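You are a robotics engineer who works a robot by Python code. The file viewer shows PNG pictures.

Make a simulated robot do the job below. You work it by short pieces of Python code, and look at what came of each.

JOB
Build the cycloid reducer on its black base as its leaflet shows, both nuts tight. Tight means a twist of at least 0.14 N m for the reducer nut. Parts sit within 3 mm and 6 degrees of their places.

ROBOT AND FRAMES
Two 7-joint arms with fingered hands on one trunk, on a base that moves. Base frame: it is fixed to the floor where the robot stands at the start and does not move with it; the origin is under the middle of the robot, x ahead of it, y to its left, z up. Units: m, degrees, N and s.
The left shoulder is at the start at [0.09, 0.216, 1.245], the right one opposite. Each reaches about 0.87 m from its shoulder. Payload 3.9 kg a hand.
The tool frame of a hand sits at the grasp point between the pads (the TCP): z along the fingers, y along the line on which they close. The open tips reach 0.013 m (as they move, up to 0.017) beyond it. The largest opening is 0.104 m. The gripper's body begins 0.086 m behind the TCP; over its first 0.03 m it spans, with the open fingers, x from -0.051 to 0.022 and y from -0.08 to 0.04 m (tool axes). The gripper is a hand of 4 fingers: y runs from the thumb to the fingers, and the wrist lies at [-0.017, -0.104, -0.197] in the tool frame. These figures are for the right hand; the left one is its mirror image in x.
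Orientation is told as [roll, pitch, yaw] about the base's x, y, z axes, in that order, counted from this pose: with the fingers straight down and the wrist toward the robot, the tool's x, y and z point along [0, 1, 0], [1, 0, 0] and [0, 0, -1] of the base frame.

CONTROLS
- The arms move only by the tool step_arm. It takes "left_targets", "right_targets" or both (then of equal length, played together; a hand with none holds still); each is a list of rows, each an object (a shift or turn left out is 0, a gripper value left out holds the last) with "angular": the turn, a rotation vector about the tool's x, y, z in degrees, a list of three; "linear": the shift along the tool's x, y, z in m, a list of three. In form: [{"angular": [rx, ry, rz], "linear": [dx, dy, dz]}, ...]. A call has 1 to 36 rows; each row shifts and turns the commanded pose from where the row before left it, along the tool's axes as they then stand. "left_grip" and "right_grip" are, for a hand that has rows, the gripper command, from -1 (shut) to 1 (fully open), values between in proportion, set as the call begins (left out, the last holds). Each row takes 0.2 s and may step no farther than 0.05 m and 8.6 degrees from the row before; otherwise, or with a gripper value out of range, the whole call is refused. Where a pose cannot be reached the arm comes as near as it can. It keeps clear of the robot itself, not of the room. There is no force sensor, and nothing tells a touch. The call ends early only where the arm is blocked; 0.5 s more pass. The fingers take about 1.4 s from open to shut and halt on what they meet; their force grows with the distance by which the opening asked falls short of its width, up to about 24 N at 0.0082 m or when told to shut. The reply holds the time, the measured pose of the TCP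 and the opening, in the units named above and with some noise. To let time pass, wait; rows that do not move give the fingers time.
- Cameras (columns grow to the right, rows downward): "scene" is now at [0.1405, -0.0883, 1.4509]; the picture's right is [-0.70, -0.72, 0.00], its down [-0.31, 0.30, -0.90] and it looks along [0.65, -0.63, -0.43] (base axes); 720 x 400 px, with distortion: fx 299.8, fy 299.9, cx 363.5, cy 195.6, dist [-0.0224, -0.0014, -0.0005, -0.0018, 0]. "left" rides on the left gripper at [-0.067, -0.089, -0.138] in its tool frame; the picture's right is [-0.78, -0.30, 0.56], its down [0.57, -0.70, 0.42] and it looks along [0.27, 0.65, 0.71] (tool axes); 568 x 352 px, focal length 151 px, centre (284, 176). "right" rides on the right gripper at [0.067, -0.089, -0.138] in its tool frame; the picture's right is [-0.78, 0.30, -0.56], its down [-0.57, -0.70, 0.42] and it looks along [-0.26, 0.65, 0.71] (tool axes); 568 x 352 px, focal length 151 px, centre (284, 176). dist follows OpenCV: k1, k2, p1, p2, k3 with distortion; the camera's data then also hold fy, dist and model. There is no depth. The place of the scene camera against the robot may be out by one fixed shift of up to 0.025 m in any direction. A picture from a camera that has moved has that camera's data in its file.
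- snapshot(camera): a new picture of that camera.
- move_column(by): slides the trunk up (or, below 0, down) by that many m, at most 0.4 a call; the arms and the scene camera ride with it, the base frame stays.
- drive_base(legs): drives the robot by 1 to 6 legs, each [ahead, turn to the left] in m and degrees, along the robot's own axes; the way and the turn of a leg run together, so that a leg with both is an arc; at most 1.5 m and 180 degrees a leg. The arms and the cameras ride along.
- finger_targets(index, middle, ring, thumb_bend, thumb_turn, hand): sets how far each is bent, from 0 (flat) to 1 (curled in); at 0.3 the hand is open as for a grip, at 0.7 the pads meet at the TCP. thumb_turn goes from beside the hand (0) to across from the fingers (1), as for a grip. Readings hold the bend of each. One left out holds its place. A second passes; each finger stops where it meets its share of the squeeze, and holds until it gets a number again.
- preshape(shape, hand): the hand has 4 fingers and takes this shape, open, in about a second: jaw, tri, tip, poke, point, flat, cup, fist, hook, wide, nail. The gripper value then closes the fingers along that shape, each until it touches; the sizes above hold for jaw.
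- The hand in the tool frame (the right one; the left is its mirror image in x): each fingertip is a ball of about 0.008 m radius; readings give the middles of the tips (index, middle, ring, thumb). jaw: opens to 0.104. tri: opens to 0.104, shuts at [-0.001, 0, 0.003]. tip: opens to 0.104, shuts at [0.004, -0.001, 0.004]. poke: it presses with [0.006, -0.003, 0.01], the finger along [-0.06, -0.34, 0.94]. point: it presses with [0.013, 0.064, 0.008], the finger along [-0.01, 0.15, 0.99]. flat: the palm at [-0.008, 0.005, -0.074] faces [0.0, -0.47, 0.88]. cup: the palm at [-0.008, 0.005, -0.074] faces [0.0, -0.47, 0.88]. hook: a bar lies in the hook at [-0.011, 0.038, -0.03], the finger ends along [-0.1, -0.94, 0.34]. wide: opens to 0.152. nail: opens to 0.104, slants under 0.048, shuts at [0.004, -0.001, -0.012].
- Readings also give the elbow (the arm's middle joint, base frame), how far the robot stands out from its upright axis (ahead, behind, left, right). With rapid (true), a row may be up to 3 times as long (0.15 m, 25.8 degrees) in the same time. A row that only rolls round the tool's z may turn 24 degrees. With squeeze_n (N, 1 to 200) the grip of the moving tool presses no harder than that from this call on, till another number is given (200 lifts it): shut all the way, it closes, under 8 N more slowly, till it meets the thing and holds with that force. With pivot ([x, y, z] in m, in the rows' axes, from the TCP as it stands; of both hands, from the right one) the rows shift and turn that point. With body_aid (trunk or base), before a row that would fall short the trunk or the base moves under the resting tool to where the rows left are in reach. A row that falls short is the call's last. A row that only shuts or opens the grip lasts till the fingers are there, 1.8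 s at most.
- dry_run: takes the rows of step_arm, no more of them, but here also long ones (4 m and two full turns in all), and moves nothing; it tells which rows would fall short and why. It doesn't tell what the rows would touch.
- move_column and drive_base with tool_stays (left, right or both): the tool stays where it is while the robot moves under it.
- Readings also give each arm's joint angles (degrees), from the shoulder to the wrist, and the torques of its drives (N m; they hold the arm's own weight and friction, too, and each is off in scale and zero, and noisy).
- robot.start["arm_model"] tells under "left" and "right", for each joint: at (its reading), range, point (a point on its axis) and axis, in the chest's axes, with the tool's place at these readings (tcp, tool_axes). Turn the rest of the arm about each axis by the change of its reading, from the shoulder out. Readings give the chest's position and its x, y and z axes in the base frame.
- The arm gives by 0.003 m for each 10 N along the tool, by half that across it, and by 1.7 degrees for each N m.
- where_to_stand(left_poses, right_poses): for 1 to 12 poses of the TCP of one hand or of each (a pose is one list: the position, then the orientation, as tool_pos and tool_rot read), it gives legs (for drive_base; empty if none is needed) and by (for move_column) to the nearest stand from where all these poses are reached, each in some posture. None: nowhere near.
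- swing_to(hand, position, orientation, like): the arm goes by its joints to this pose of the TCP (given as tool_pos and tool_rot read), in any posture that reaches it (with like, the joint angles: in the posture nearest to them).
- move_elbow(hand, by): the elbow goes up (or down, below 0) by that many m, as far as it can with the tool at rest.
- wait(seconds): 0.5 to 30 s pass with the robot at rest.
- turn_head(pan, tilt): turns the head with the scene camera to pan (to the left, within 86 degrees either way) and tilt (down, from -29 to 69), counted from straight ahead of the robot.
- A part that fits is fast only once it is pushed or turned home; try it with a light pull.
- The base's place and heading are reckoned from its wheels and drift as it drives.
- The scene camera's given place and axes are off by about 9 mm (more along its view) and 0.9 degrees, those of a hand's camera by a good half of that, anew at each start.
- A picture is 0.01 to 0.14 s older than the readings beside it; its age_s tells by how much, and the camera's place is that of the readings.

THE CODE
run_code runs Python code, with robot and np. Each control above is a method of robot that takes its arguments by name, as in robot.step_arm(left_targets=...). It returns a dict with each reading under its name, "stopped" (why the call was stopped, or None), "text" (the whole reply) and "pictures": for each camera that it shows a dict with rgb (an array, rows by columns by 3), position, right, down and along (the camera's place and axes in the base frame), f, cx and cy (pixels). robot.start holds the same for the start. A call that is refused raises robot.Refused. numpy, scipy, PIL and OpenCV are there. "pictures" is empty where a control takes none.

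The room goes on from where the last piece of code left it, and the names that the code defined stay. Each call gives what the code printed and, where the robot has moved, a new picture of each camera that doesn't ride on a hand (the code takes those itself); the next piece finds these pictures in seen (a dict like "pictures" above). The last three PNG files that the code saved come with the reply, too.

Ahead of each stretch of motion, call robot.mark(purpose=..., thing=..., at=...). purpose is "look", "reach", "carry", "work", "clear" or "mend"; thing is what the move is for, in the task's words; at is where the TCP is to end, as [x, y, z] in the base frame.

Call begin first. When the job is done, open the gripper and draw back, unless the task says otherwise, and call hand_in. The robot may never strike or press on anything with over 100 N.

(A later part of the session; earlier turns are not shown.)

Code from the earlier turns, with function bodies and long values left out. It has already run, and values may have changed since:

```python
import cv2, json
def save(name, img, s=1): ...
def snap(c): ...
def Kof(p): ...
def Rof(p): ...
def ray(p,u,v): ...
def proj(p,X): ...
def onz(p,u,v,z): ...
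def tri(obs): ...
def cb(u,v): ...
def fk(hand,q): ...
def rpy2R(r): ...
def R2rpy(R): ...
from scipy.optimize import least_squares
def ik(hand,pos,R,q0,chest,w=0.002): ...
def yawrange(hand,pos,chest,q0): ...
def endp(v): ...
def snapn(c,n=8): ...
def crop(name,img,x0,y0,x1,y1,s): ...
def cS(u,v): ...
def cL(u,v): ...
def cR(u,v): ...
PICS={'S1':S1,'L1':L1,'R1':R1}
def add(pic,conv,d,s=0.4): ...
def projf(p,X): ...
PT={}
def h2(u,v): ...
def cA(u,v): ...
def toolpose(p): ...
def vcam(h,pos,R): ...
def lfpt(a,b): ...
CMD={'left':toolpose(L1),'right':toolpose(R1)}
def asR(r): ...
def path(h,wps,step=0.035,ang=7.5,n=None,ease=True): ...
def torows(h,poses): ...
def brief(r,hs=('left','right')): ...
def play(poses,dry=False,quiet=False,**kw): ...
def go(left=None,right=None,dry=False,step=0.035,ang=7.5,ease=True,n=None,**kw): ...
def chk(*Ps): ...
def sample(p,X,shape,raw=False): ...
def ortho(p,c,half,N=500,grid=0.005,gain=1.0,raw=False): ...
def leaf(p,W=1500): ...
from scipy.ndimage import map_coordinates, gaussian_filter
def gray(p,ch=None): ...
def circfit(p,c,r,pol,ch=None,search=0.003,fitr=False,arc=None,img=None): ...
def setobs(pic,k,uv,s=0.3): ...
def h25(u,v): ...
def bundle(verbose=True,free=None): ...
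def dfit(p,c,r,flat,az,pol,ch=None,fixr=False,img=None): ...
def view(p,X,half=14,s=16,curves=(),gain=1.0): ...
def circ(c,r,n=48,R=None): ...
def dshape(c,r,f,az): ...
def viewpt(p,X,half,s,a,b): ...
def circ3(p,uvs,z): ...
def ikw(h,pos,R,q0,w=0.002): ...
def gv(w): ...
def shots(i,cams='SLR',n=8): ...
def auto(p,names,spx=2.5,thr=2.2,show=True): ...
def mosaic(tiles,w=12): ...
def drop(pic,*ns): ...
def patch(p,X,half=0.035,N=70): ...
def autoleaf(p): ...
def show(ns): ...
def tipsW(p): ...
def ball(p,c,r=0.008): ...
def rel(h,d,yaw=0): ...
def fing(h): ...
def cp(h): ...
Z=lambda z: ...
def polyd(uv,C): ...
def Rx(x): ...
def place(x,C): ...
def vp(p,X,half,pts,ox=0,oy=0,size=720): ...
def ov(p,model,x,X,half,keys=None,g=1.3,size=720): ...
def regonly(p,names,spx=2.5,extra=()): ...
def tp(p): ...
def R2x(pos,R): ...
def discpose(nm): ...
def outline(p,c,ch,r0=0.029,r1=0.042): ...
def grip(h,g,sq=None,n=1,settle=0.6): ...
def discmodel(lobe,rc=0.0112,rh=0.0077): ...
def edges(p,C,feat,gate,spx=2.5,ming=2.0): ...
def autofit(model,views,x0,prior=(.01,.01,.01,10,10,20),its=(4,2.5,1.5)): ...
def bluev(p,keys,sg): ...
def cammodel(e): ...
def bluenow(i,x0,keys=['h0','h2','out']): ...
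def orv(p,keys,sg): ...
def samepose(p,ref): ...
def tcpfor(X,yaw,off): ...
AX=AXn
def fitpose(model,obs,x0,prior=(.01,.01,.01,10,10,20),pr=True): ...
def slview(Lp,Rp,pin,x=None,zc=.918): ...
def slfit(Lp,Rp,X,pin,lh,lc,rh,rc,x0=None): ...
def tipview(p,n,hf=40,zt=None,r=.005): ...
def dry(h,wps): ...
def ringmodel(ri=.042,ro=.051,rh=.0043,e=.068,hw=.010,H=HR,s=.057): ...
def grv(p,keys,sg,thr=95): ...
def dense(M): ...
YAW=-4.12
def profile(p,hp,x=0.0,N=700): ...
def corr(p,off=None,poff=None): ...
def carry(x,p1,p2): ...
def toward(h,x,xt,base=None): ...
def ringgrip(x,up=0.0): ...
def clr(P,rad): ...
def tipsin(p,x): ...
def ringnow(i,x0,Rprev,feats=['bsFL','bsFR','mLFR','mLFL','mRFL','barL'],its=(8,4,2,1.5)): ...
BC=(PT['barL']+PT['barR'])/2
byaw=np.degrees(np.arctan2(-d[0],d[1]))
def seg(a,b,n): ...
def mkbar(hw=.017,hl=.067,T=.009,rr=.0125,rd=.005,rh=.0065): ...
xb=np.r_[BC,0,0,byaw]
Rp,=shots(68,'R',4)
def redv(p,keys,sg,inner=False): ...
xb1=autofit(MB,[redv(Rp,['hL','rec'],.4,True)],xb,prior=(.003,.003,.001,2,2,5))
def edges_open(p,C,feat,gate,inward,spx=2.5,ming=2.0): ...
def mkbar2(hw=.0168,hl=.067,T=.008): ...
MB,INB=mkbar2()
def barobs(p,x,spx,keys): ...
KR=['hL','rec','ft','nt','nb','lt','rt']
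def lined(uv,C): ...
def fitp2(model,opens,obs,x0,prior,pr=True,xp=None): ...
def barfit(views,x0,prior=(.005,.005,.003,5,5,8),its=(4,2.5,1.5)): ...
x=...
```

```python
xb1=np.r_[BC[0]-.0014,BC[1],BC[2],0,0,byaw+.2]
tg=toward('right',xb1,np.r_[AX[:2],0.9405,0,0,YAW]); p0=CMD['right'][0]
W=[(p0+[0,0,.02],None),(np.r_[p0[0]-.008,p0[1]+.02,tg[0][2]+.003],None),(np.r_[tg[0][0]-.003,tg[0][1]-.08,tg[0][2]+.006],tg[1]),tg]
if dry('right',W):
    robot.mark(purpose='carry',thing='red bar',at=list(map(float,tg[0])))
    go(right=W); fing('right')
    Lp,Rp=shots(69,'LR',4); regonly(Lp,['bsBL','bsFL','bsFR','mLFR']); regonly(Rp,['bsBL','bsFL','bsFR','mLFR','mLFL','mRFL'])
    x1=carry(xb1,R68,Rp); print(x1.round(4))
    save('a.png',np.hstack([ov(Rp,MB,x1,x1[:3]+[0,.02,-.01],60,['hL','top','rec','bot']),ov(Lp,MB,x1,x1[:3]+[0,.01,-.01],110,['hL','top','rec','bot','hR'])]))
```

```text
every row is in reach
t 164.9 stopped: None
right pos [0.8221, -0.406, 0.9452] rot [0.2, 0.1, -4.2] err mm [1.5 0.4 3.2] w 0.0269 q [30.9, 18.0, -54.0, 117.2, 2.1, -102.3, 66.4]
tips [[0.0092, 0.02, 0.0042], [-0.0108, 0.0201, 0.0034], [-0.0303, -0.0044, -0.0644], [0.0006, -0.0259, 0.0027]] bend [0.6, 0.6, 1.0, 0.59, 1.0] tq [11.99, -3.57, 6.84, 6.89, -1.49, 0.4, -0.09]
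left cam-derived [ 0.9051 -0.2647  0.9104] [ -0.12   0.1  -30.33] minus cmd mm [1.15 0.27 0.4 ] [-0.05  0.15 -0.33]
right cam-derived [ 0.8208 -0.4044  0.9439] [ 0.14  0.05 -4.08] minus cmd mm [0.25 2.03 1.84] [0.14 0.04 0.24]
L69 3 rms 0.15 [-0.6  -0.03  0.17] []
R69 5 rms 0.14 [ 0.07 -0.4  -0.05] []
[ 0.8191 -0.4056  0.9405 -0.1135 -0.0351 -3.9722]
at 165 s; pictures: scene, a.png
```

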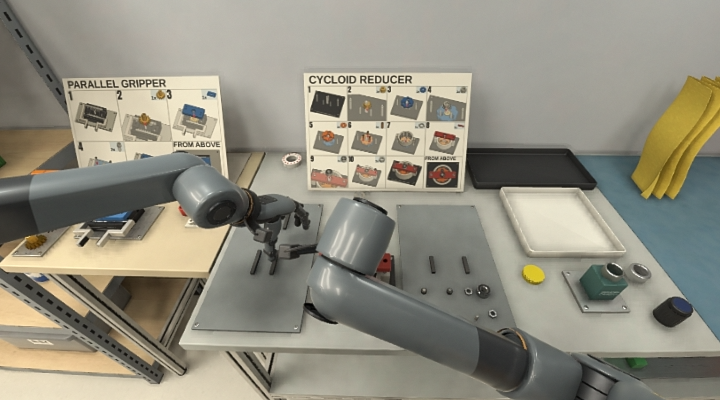

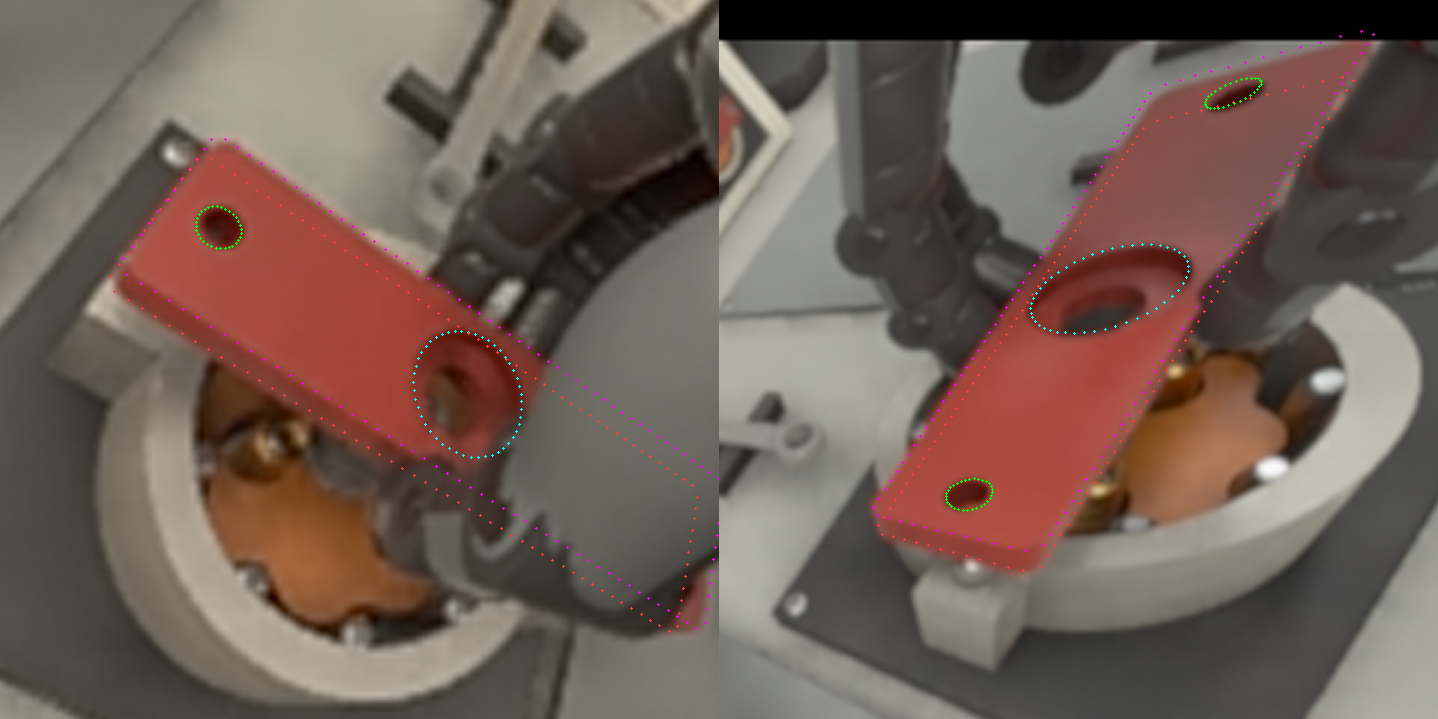

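```python
def barobs(p,x,spx,keys):
    f=p['f32']; r=f[...,0]-(f[...,1]+f[...,2])/2; ob=[]
    for k in keys:
        C=place(x,MB[k])
        if k in INB:
            inner=k in ('nt',) or (k=='lt' and p['cam']!='right')
            e=edges_open(p,C,f[...,0] if inner else r,r>(60 if inner else 35),Rx(x)@INB[k],spx,3.0)
        else: e=edges(p,C,f[...,0] if p['cam']=='right' else f.mean(2),r>(45 if p['cam']=='right' else 22),spx)
        if len(e)>2: ob.append((p,k,e,.4 if p['cam']=='right' else .6))
    return ob
def barrep(x):
    E=place(x,np.array([[0,.057,-.008],[0,-.057,-.008]])); print('centre off',((x[:2]-AX[:2])*1000).round(1),'feet minus studs',((E-[PT['studL'],PT['studR']])*1000).round(1).tolist())
xb2=barfit([(R69,['hL','rec','ft','lt']),(L69,['hL','rec','hR'])],x1); barrep(xb2)
x=barfit([(R69,['hL','rec']),(L69,['hL','rec','hR'])],x1); barrep(x); tipsin(R69,xb2)
```

```text
pose [ 0.8193 -0.4058  0.9398] tilt x,y [0.3 1.4] yaw -4.6 sd [0.08 0.08 0.1  0.11 0.48 0.08] rms 0.86
[('R69', 'hL', 32, -0.16), ('R69', 'rec', 29, 0.1), ('R69', 'ft', 38, -0.07), ('R69', 'lt', 16, 0.05), ('L69', 'hL', 32, -0.34), ('L69', 'rec', 39, 0.48), ('L69', 'hR', 32, -0.37)]
centre off [ 0.7 -0.4] feet minus studs [[0.8, -0.4, 9.3], [0.0, -0.1, 8.9]]
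pose [ 0.8194 -0.4059  0.9397] tilt x,y [0.4 2.8] yaw -4.6 sd [0.08 0.12 0.13 0.12 0.75 0.09] rms 0.98
[('R69', 'hL', 32, -0.13), ('R69', 'rec', 29, 0.15), ('L69', 'hL', 32, -0.31), ('L69', 'rec', 40, 0.46), ('L69', 'hR', 32, -0.35)]
centre off [ 0.7 -0.5] feet minus studs [[0.7, -0.5, 9.2], [-0.1, -0.1, 8.8]]
tips in part frame [[21.5, 10.5, -4.2], [21.7, -9.5, -3.3], [-24.4, 1.5, -3.8]]
at 165 s; pictures: none, as the robot has not moved
```

```python
def barnow(i,x0,Rprev,KL=['hL','rec','hR'],KR=['hL','rec','ft','lt']):
    Lp,Rp=shots(i,'LR',4); regonly(Lp,['bsBL','bsFL','bsFR','mLFR']); regonly(Rp,['bsBL','bsFL','bsFR','mLFR','mLFL','mRFL'])
    x1=carry(x0,Rprev,Rp); print('carried',x1.round(4)); x=barfit([(Rp,KR),(Lp,KL)],x1,prior=(.003,.003,.003,3,1.5,4)); barrep(x); tipsin(Rp,x)
    save('a.png',np.hstack([ov(Rp,MB,x,x[:3]+[0,.02,-.01],60,['hL','top','rec','bot']),ov(Lp,MB,x,x[:3]+[0,.01,-.01],110,['hL','top','rec','bot','hR'])])); return x
xq=xb2.copy(); xq[3:5]=[0.2,0.5]
tg=toward('right',xq,np.r_[AX[:2],0.9325,0,0,YAW])
go(right=[tg],n=3); xb3=barnow(70,xb2,R69)
```

```text
t 165.9 stopped: None
right pos [0.8213, -0.4041, 0.9384] rot [-0.2, -0.4, -3.8] err mm [1.4 1.9 3.7] w 0.0272 q [30.3, 18.5, -54.9, 116.8, 1.3, -101.1, 66.5]
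left cam-derived [ 0.9051 -0.2646  0.9102] [ -0.13   0.11 -30.33] minus cmd mm [1.12 0.36 0.18] [-0.06  0.16 -0.32]
right cam-derived [ 0.8196 -0.4051  0.9358] [-0.25 -0.37 -3.9 ] minus cmd mm [-0.32  0.87  1.05] [-0.08  0.15 -0.02]
L70 3 rms 0.17 [-0.59 -0.07  0.27] []
R70 5 rms 0.2 [0.65 0.26 0.39] []
carried [ 0.8188 -0.4058  0.9322 -0.0785  1.0332 -4.336 ]
pose [ 0.8187 -0.4051  0.9327] tilt x,y [-0.2  1.1] yaw -5.7 sd [0.07 0.08 0.11 0.12 0.46 0.08] rms 0.83
[('R70', 'hL', 32, -0.18), ('R70', 'rec', 31, 0.2), ('R70', 'ft', 37, -0.02), ('R70', 'lt', 16, 0.03), ('L70', 'hL', 32, -0.25), ('L70', 'rec', 42, 0.61), ('L70', 'hR', 32, -0.42)]
centre off [0.1 0.3] feet minus studs [[1.3, 0.2, 1.6], [-1.7, 0.7, 2.2]]
tips in part frame [[21.4, 10.3, -4.6], [22.1, -9.7, -3.8], [-23.6, 1.6, -4.1]]
at 166 s; pictures: scene, a.png
```

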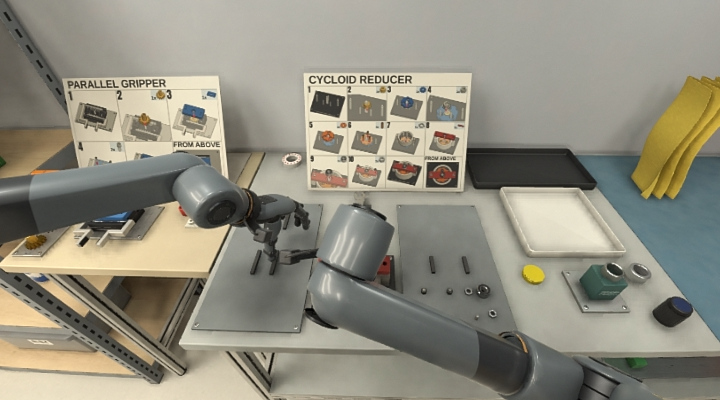

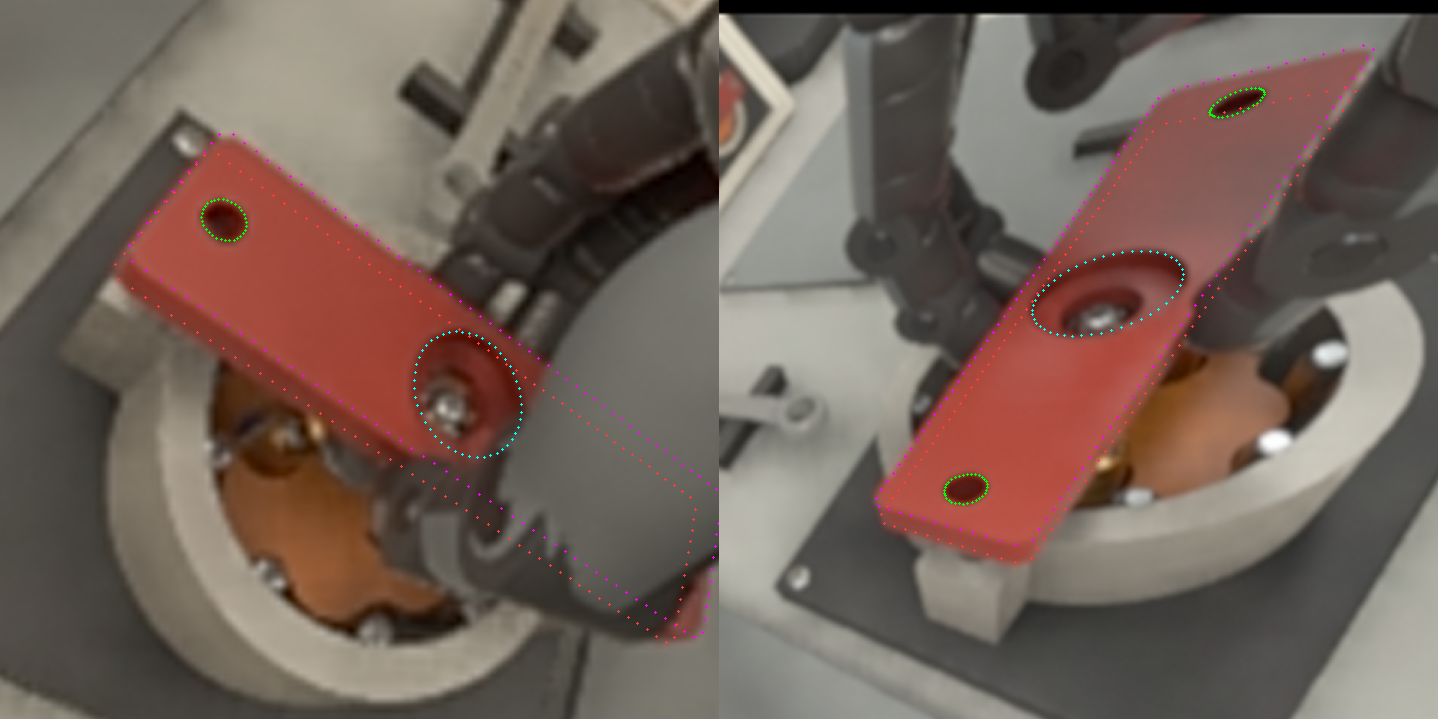

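```python
xq=xb3.copy(); xq[3:5]=[0,0]
tg=toward('right',xq,np.r_[AX[0]+.0001,AX[1]-.0001,0.9317,0,0,YAW])
go(right=[tg],n=2); fing('right'); xb4=barnow(71,xb3,R70)
```

```text
t 166.8 stopped: None
right pos [0.821, -0.4045, 0.9379] rot [-0.2, -0.4, -2.5] err mm [1.1 1.9 4.2] w 0.0273 q [30.2, 19.0, -54.8, 117.2, 1.9, -100.3, 65.5]
tips [[0.0092, 0.02, 0.0042], [-0.0108, 0.0201, 0.0034], [-0.0297, -0.0044, -0.0656], [0.0002, -0.0255, 0.0031]] bend [0.6, 0.61, 1.0, 0.59, 1.0] tq [12.57, -3.84, 6.66, 6.69, -1.47, 0.38, -0.08]
left cam-derived [ 0.9051 -0.2647  0.9103] [ -0.13   0.11 -30.33] minus cmd mm [1.13 0.26 0.29] [-0.05  0.16 -0.33]
right cam-derived [ 0.8197 -0.4053  0.9367] [-0.21 -0.47 -2.33] minus cmd mm [-0.24  1.08  2.95] [-0.05  0.05 -0.01]
L71 3 rms 0.19 [-0.7  -0.04  0.27] []
R71 5 rms 0.17 [ 0.3   0.2  -0.22] []
carried [ 0.8184 -0.4054  0.9329 -0.1817  1.0393 -4.1689]
pose [ 0.8183 -0.4061  0.9326] tilt x,y [0.3 0.5] yaw -3.0 sd [0.08 0.08 0.11 0.11 0.48 0.08] rms 0.84
[('R71', 'hL', 32, -0.15), ('R71', 'rec', 30, 0.12), ('R71', 'ft', 38, -0.07), ('R71', 'lt', 16, 0.07), ('L71', 'hL', 32, -0.26), ('L71', 'rec', 39, 0.53), ('L71', 'hR', 32, -0.47)]
centre off [-0.3 -0.7] feet minus studs [[-1.7, -0.6, 2.1], [0.7, -0.4, 1.5]]
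tips in part frame [[21.6, 10.5, -4.5], [21.9, -9.5, -3.6], [-23.8, 1.0, -4.1]]
at 167 s; pictures: scene, a.png
```

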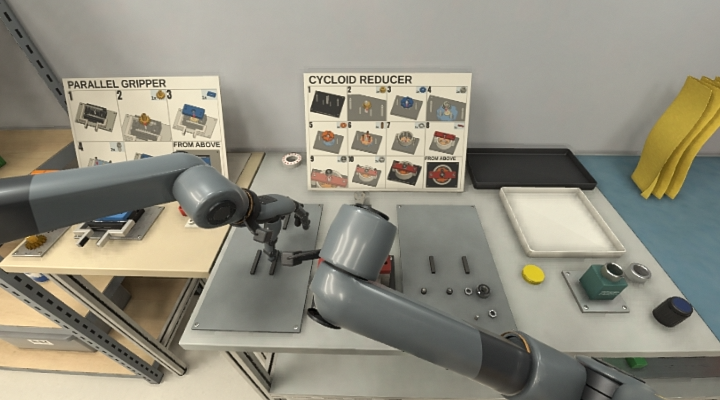

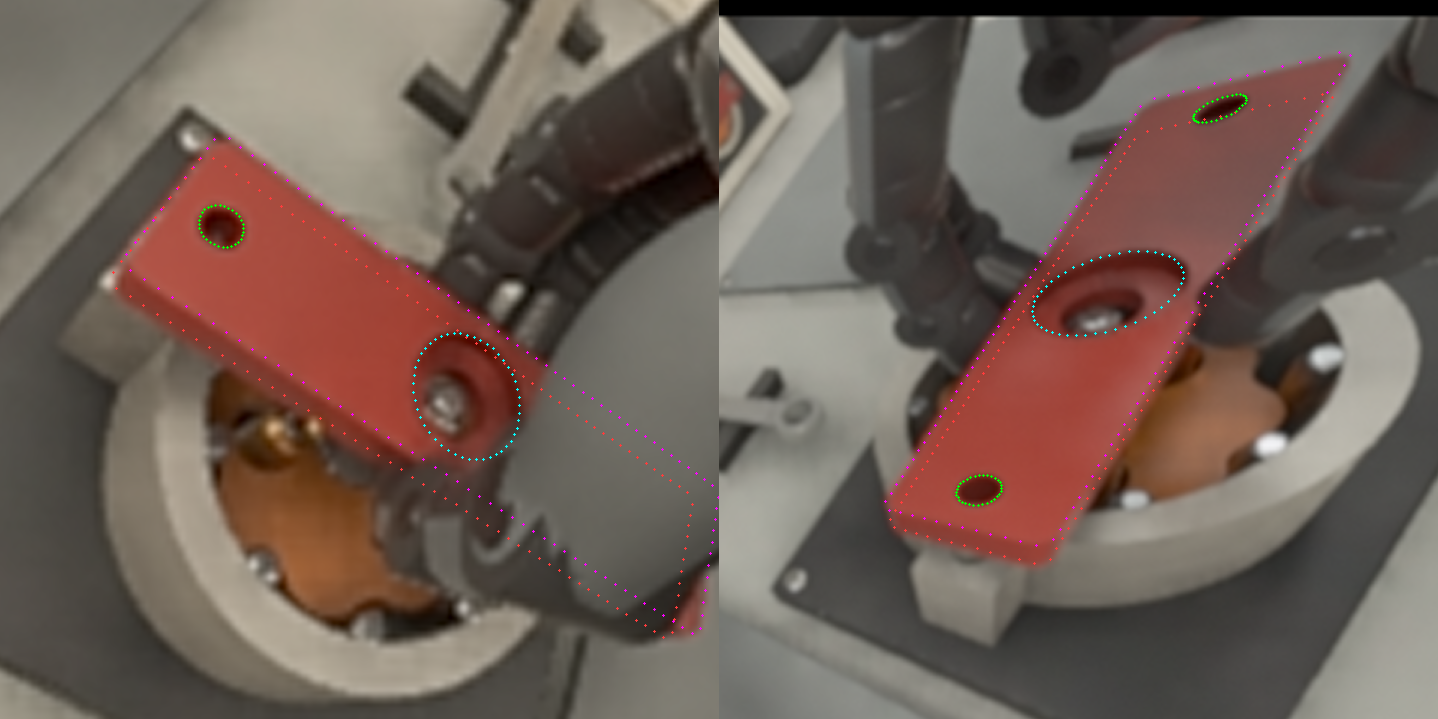

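```python
p,R=CMD['right']; y0=R2rpy(R); print(y0)
go(right=[(p+[0.0003,0.0003,-0.0015],[y0[0],y0[1],y0[2]-0.7]),(p+[0.0003,0.0003,-0.0065],[y0[0],y0[1],y0[2]-0.7])],n=5); fing('right'); xb5=barnow(72,xb4,R71)
```

```text
[-0.16177271 -0.51364413 -2.32166433]
t 168.0 stopped: None
right pos [0.8215, -0.4043, 0.9307] rot [-0.2, -0.4, -3.0] err mm [1.3 1.8 3.5] w 0.0273 q [29.8, 18.9, -55.3, 116.3, 1.3, -99.5, 66.1]
tips [[0.0092, 0.02, 0.0042], [-0.0108, 0.0201, 0.0034], [-0.0297, -0.0044, -0.0656], [0.0002, -0.0255, 0.0031]] bend [0.6, 0.61, 1.0, 0.59, 1.0] tq [11.9, -2.98, 6.67, 6.91, -1.57, 0.42, -0.12]
left cam-derived [ 0.9051 -0.2647  0.9103] [ -0.13   0.11 -30.33] minus cmd mm [1.13 0.25 0.29] [-0.06  0.16 -0.33]
right cam-derived [ 0.8204 -0.4044  0.9292] [-0.2  -0.2  -2.89] minus cmd mm [0.11 1.71 2.01] [-0.02  0.32  0.13]
L72 3 rms 0.14 [-0.64 -0.01  0.22] []
R72 5 rms 0.13 [ 0.65 -0.02 -0.07] []
carried [ 0.8194 -0.4054  0.9253  0.3152  0.7286 -3.5208]
pose [ 0.8191 -0.4053  0.9253] tilt x,y [-0.4 -1.1] yaw -3.6 sd [0.08 0.08 0.12 0.13 0.56 0.08] rms 0.83
[('R72', 'hL', 32, 0.29), ('R72', 'rec', 29, 0.11), ('R72', 'ft', 38, -0.06), ('R72', 'lt', 16, 0.0), ('L72', 'hL', 32, 0.16), ('L72', 'rec', 39, 0.39), ('L72', 'hR', 24, -0.42)]
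centre off [0.5 0.2] feet minus studs [[0.0, 0.1, -5.7], [1.1, 0.4, -5.1]]
tips in part frame [[21.7, 10.4, -5.2], [22.0, -9.6, -4.4], [-23.7, 0.9, -3.4]]
at 168 s; pictures: scene, a.png
```

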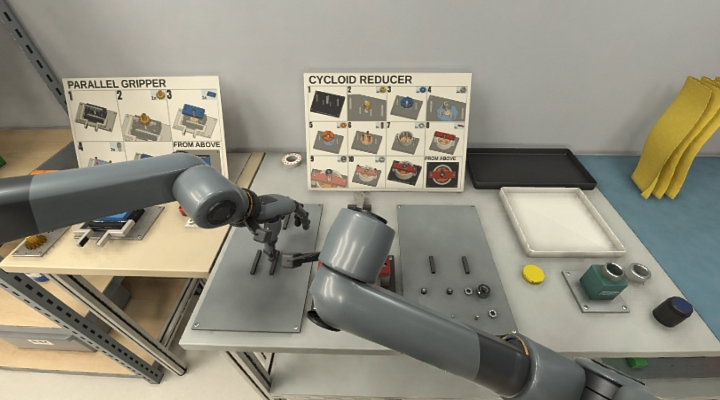

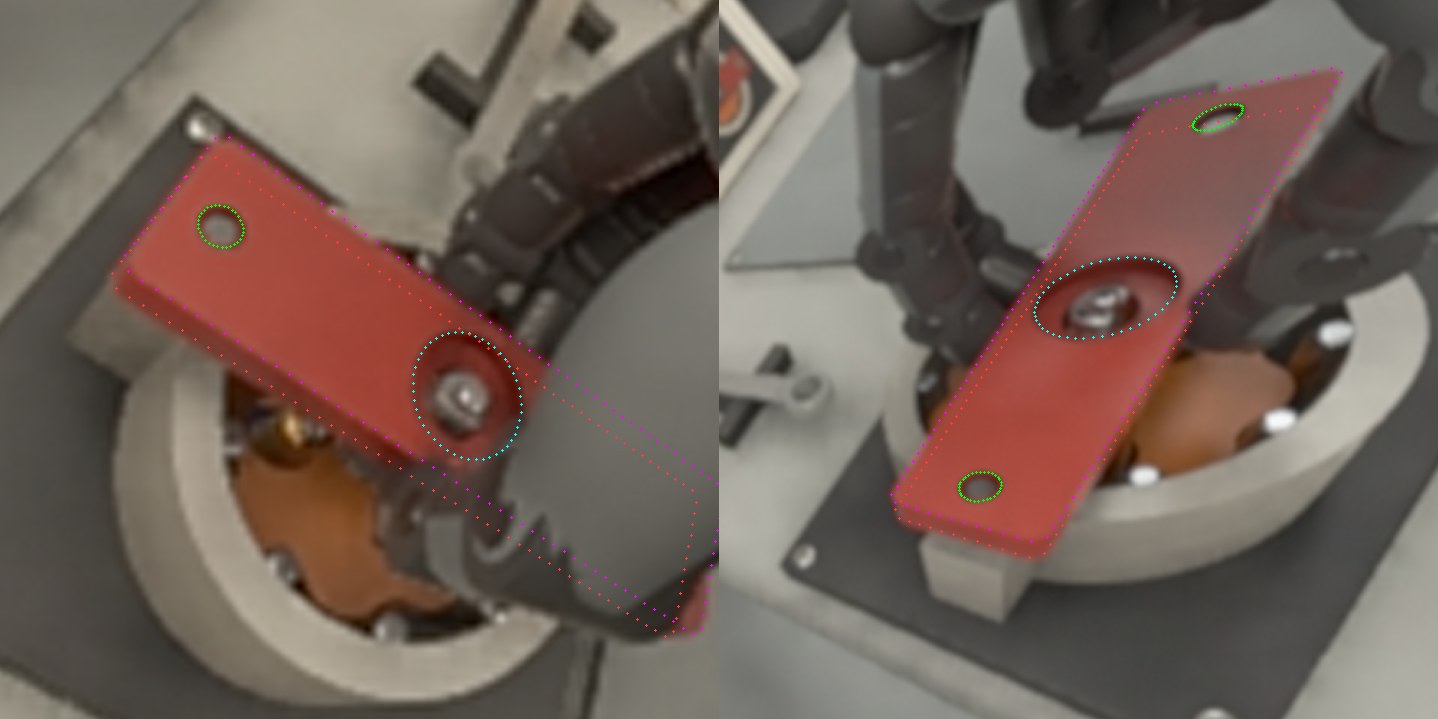

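```python
go(right=[rel('right',[-0.0003,-0.0002,-0.012])],n=4); fing('right')
robot.mark(purpose='clear',thing='red bar',at=list(map(float,CMD['right'][0])))
grip('right',gv(0.044),settle=0)
Lp,Rp=shots(73,'LR',4); regonly(Lp,['bsBL','bsFL','bsFR','mLFR']); regonly(Rp,['bsBL','bsFL','bsFR','mLFR','mLFL','mRFL'])
x=barfit([(Rp,['rec','ft','lt']),(Lp,['rec','ft','lt'])],np.r_[AX[:2],0.9125,0,0,YAW],prior=(.001,.001,.003,2,1,.5)); barrep(x)
save('a.png',np.hstack([ov(Rp,MB,x,x[:3]+[0,.02,-.01],60,['hL','top','rec','bot']),ov(Lp,MB,x,x[:3]+[0,.01,-.01],90,['hL','top','rec','bot','hR'])]))
```

```text
t 169.0 stopped: None
right pos [0.8202, -0.4047, 0.9192] rot [-0.2, -0.4, -3.1] err mm [0.3 1.6 4. ] w 0.0251 q [28.8, 19.3, -56.1, 115.7, 0.3, -98.0, 66.7]
tips [[0.009, 0.0213, 0.0043], [-0.0108, 0.0201, 0.0034], [-0.0297, -0.0044, -0.0656], [0.0002, -0.0255, 0.0031]] bend [0.6, 0.6, 1.0, 0.6, 1.0] tq [11.41, -3.19, 6.16, 7.18, -1.2, 0.23, -0.16]
t 171.0 stopped: None
right pos [0.8202, -0.4045, 0.919] rot [-0.2, -0.4, -2.8] err mm [0.3 1.8 3.8] w 0.0445 q [28.8, 19.2, -56.1, 115.6, 0.4, -97.9, 66.6]
tips [[0.0093, 0.0298, 0.0039], [-0.0107, 0.0289, 0.0039], [-0.0302, -0.0072, -0.054], [-0.0004, -0.031, 0.003]] bend [0.53, 0.53, 0.95, 0.53, 1.0] tq [10.58, -2.79, 5.92, 5.87, -1.17, 0.34, -0.07]
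left cam-derived [ 0.905  -0.2647  0.9104] [ -0.12   0.09 -30.33] minus cmd mm [0.96 0.26 0.42] [-0.06  0.14 -0.33]
right cam-derived [ 0.8193 -0.404   0.9178] [-0.15 -0.37 -2.94] minus cmd mm [-0.63  2.31  2.53] [0.02 0.14 0.08]
L73 3 rms 0.16 [-0.66 -0.03  0.23] []
R73 5 rms 0.15 [ 0.72 -0.3   0.18] []
pose [ 0.8185 -0.405   0.9148] tilt x,y [-0.9 -0.5] yaw -4.8 sd [0.1  0.09 0.16 0.27 0.61 0.16] rms 1.0
[('R73', 'rec', 32, 0.08), ('R73', 'ft', 37, -0.06), ('R73', 'lt', 16, -0.13), ('L73', 'rec', 38, 0.6), ('L73', 'ft', 60, 0.01), ('L73', 'lt', 16, -0.12)]
centre off [-0.1  0.4] feet minus studs [[0.5, 0.2, -16.8], [-0.8, 0.6, -15.1]]
at 171 s; pictures: scene, a.png
```

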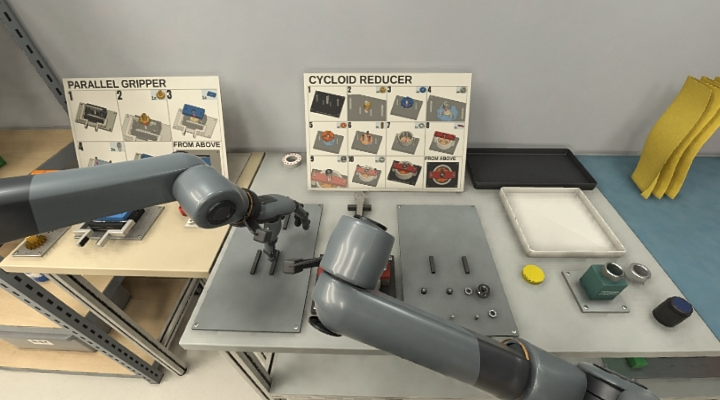

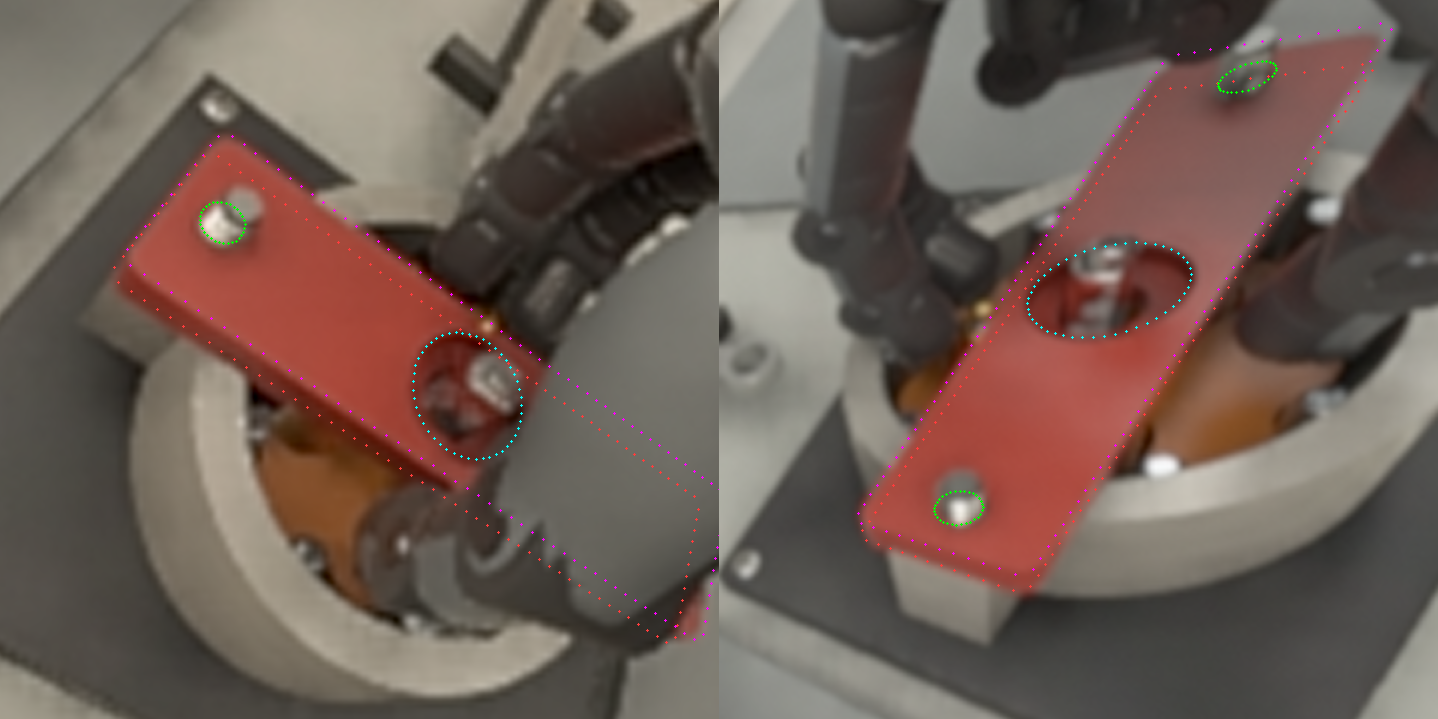

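```python
def vis(p,X,m=12):
    q=corr(p); u,v=projf(q,np.array(X))[0]; H,W_=p['f32'].shape[:2]; return (np.array(X)-q['position'])@q['along']>0.03 and m<u<W_-m and m<v<H-m
B=PT['bear']; print(B,PT['nut1'],PT['nut2'])
nm=[k for k,p in PICS.items() if k[0]=='R' and vis(p,B)]; print(nm)
tiles=[]
for k in nm[-18:]:
    p=PICS[k]; q=corr(p); d=(B-q['position'])@q['along']; half=0.035/d*q['f']
    im=view(p,B+[0,0.008,-0.006],half,120/half,[circ(B,.012),circ(np.r_[B[:2],.859],.012)],1.3)[:238,:238].copy(); im=cv2.resize(im,(238,238)); cv2.putText(im,k,(4,16),0,.5,(255,255,0),1); tiles.append(im)
save('a.png',mosaic(tiles,6))
```

```text
[ 0.78386375 -0.65302619  0.87461568] [ 0.78595763 -0.6253552   0.86627131] [ 0.73865053 -0.65633486  0.86624075]
['R1', 'R33', 'R34', 'R39', 'R44', 'R45', 'R46', 'R47', 'R48', 'R49', 'R66', 'R67', 'R68', 'R69', 'R70', 'R71', 'R72', 'R73']
at 171 s; pictures: a.png
```

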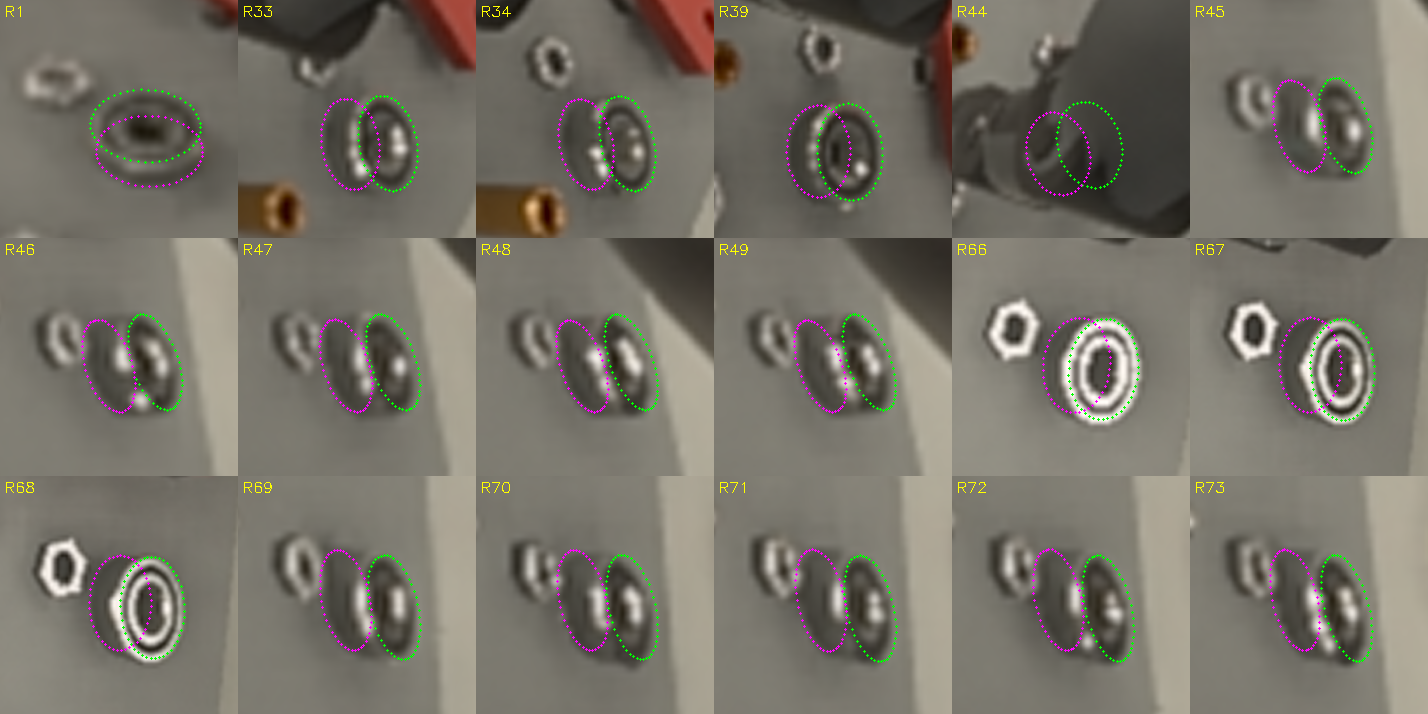

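```python
tiles=[]
for k in ['R1','R39','R34','R67','R66','R69']:
    p=PICS[k]; q=corr(p); d=(B-q['position'])@q['along']; half=0.024/d*q['f']
    im=view(p,B+[0,0.0,-0.007],half,235/half,[],1.5); im=cv2.resize(im,(470,470)); cv2.putText(im,k,(4,16),0,.5,(255,255,0),1); tiles.append(im)
save('a.png',mosaic(tiles,3))
im=np.clip(R66['f32'],0,255).astype(np.uint8)
save('b.png',im[0:150,160:350],7)
save('c.png',np.clip(S66['f32'],0,255).astype(np.uint8)[150:195,305:470],8.5)
```

```text
at 171 s; pictures: a.png, b.png, c.png
```

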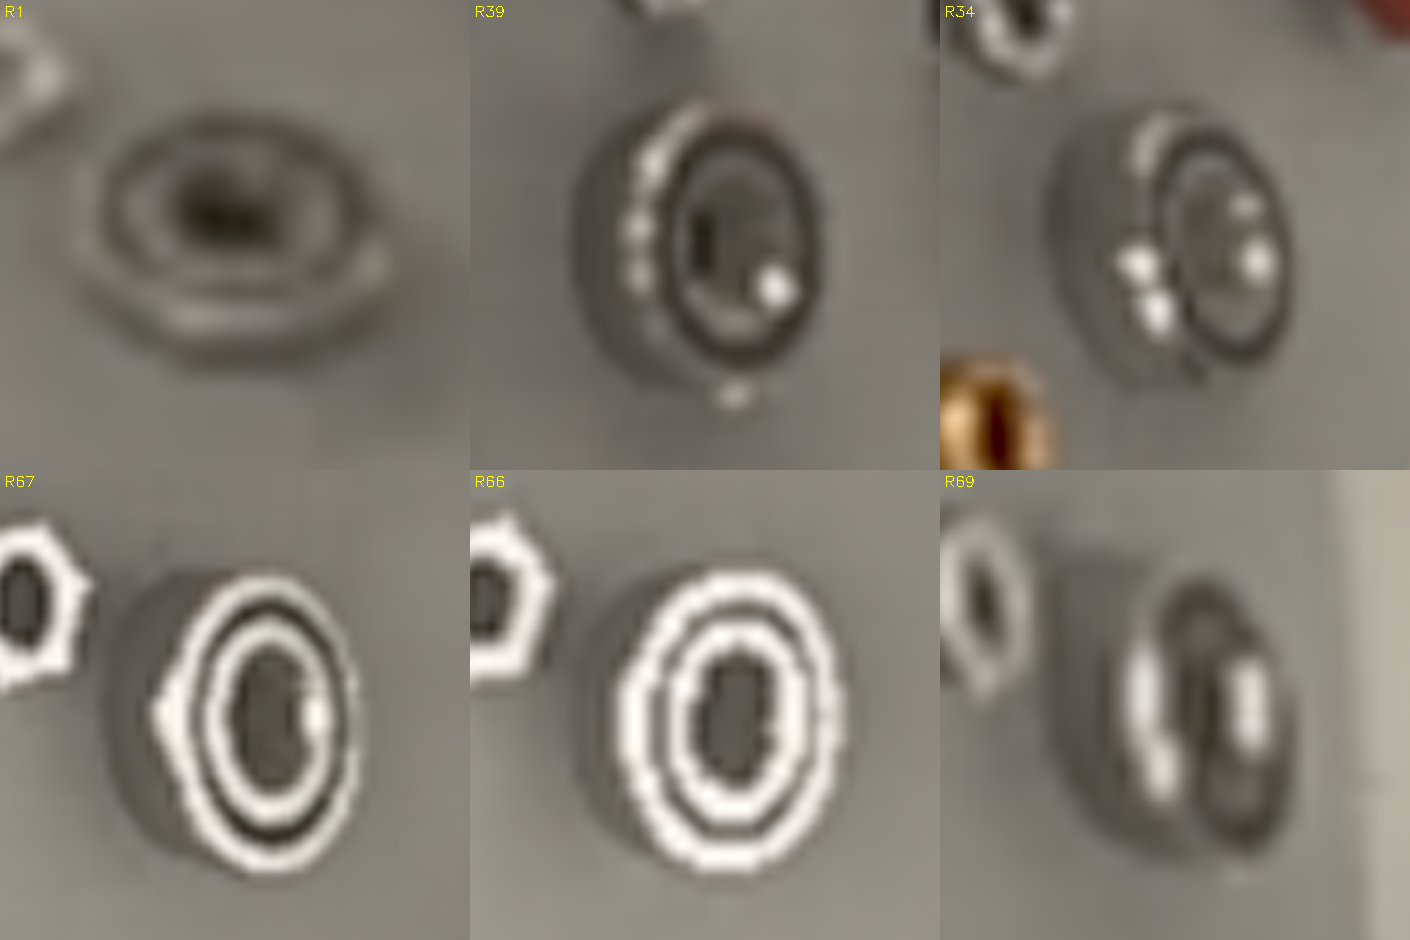

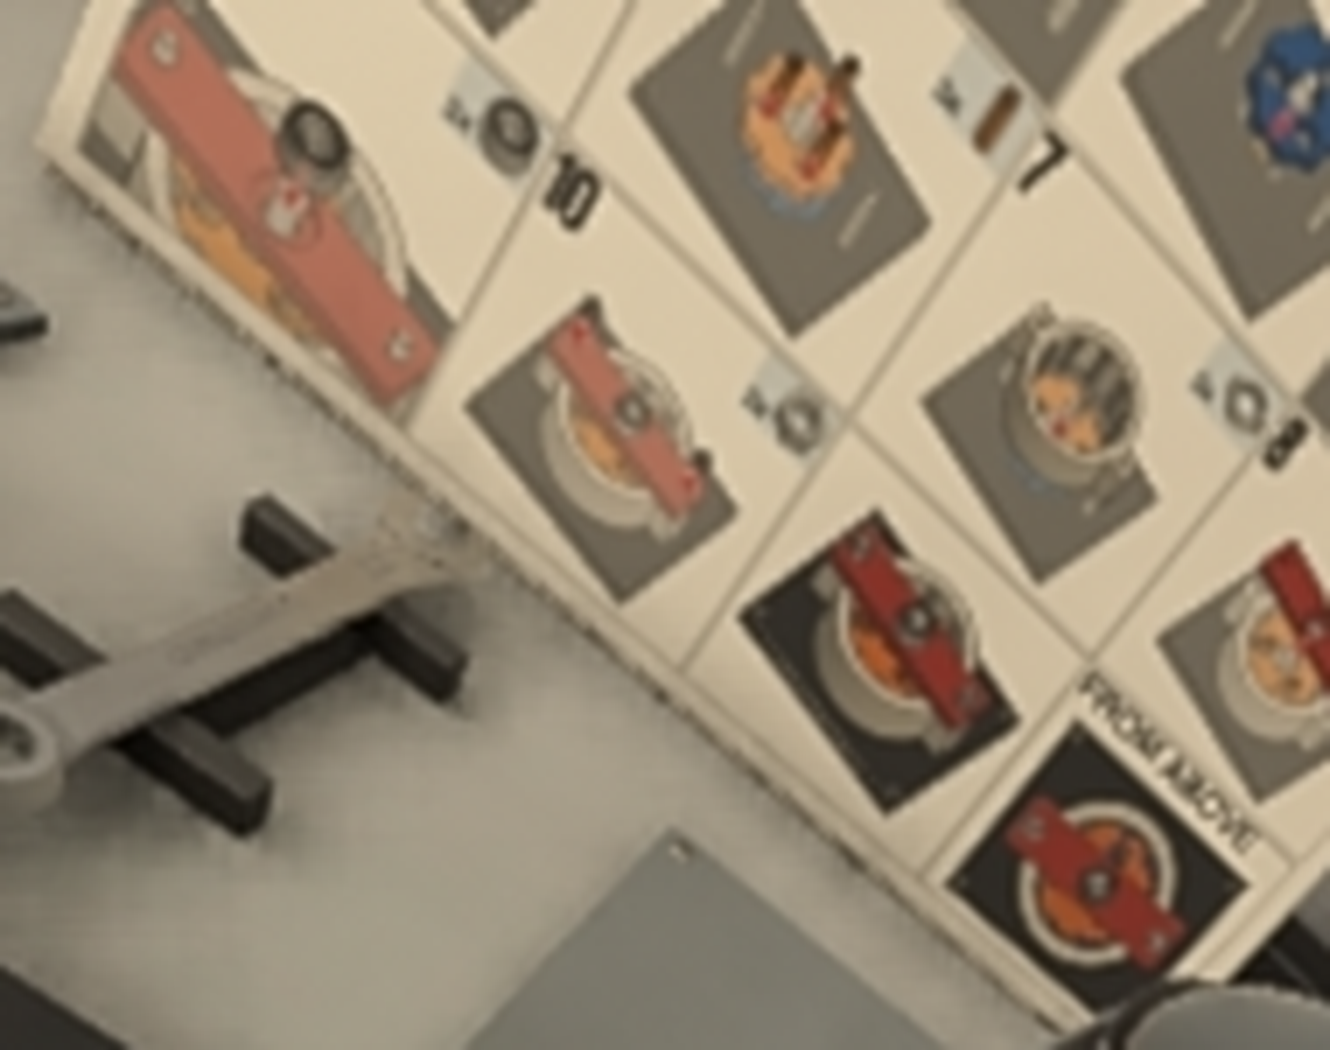

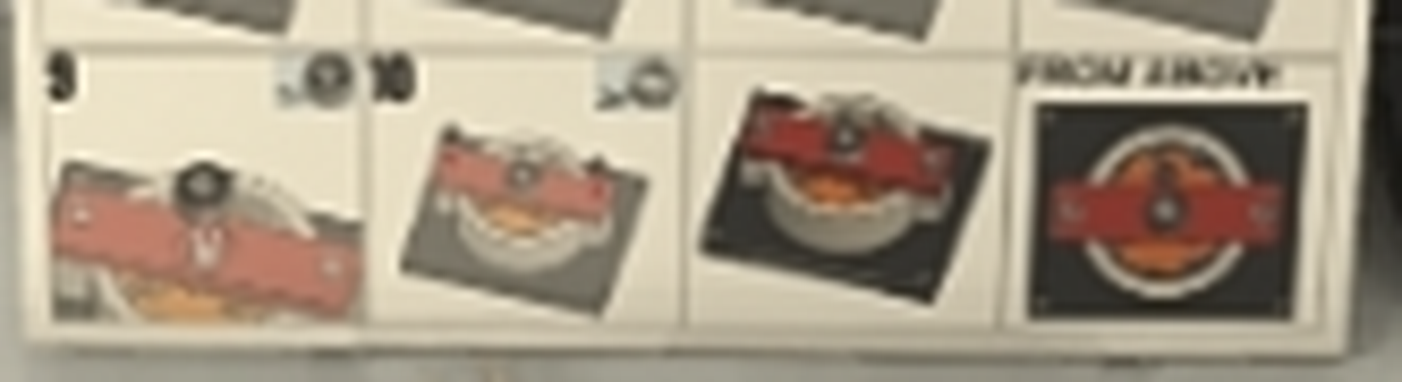

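```python
p0=CMD['right'][0]; yb=14
gp=tcpfor(np.r_[B[:2],0.8765],yb,[-0.0005,-0.0013,0])
W=[(p0+[0,0,.018],None),(p0+[0,-.012,.036],None),(np.r_[0.80,-0.53,0.945],6),(gp+[0,0.004,0.034],yb),(gp+[0,0,.024],yb)]
if dry('right',W+[(gp,yb)]):
    robot.mark(purpose='reach',thing='bearing',at=list(map(float,gp)))
    go(right=W,right_grip=gv(0.041)); fing('right')
    Rp,=shots(74,'R',6); regonly(Rp,['bsFL','bsFR','bsBR','mRFL','mRFR'])
    save('a.png',np.clip(Rp['f32'],0,255).astype(np.uint8),2.4)
    save('b.png',view(Rp,B,40,10,[circ(B,.012),circ(B,.006),circ(np.r_[B[:2],.859],.012),circ(PT['nut1'],.0065),circ(PT['nut2'],.0065)],1.3)); tipsin(Rp,np.r_[B,0,0,yb])
```

```text
every row is in reach
t 173.4 stopped: None
right pos [0.7864, -0.6516, 0.9055] rot [-0.1, -0.2, 13.9] err mm [1.4 0.6 5. ] w 0.0397 q [-6.4, 53.1, -18.2, 136.2, 29.4, -68.0, 30.1]
tips [[0.0092, 0.0284, 0.0036], [-0.0107, 0.0272, 0.0046], [-0.0302, -0.0072, -0.054], [0.0001, -0.0302, 0.0032]] bend [0.55, 0.54, 0.95, 0.55, 1.0] tq [7.24, 4.65, 7.49, 5.94, -1.22, 0.54, -0.08]
right cam-derived [ 0.7858 -0.6528  0.9058] [-0.11 -0.23 14.04] minus cmd mm [ 0.81 -0.61  5.29] [-0.05 -0.25  0.04]
R74 5 rms 0.28 [-0.1   0.49 -1.25] []
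tips in part frame [[30.4, 9.5, 21.9], [29.2, -10.4, 20.9], [-28.2, 0.3, 22.1]]
at 173 s; pictures: scene, a.png, b.png
```

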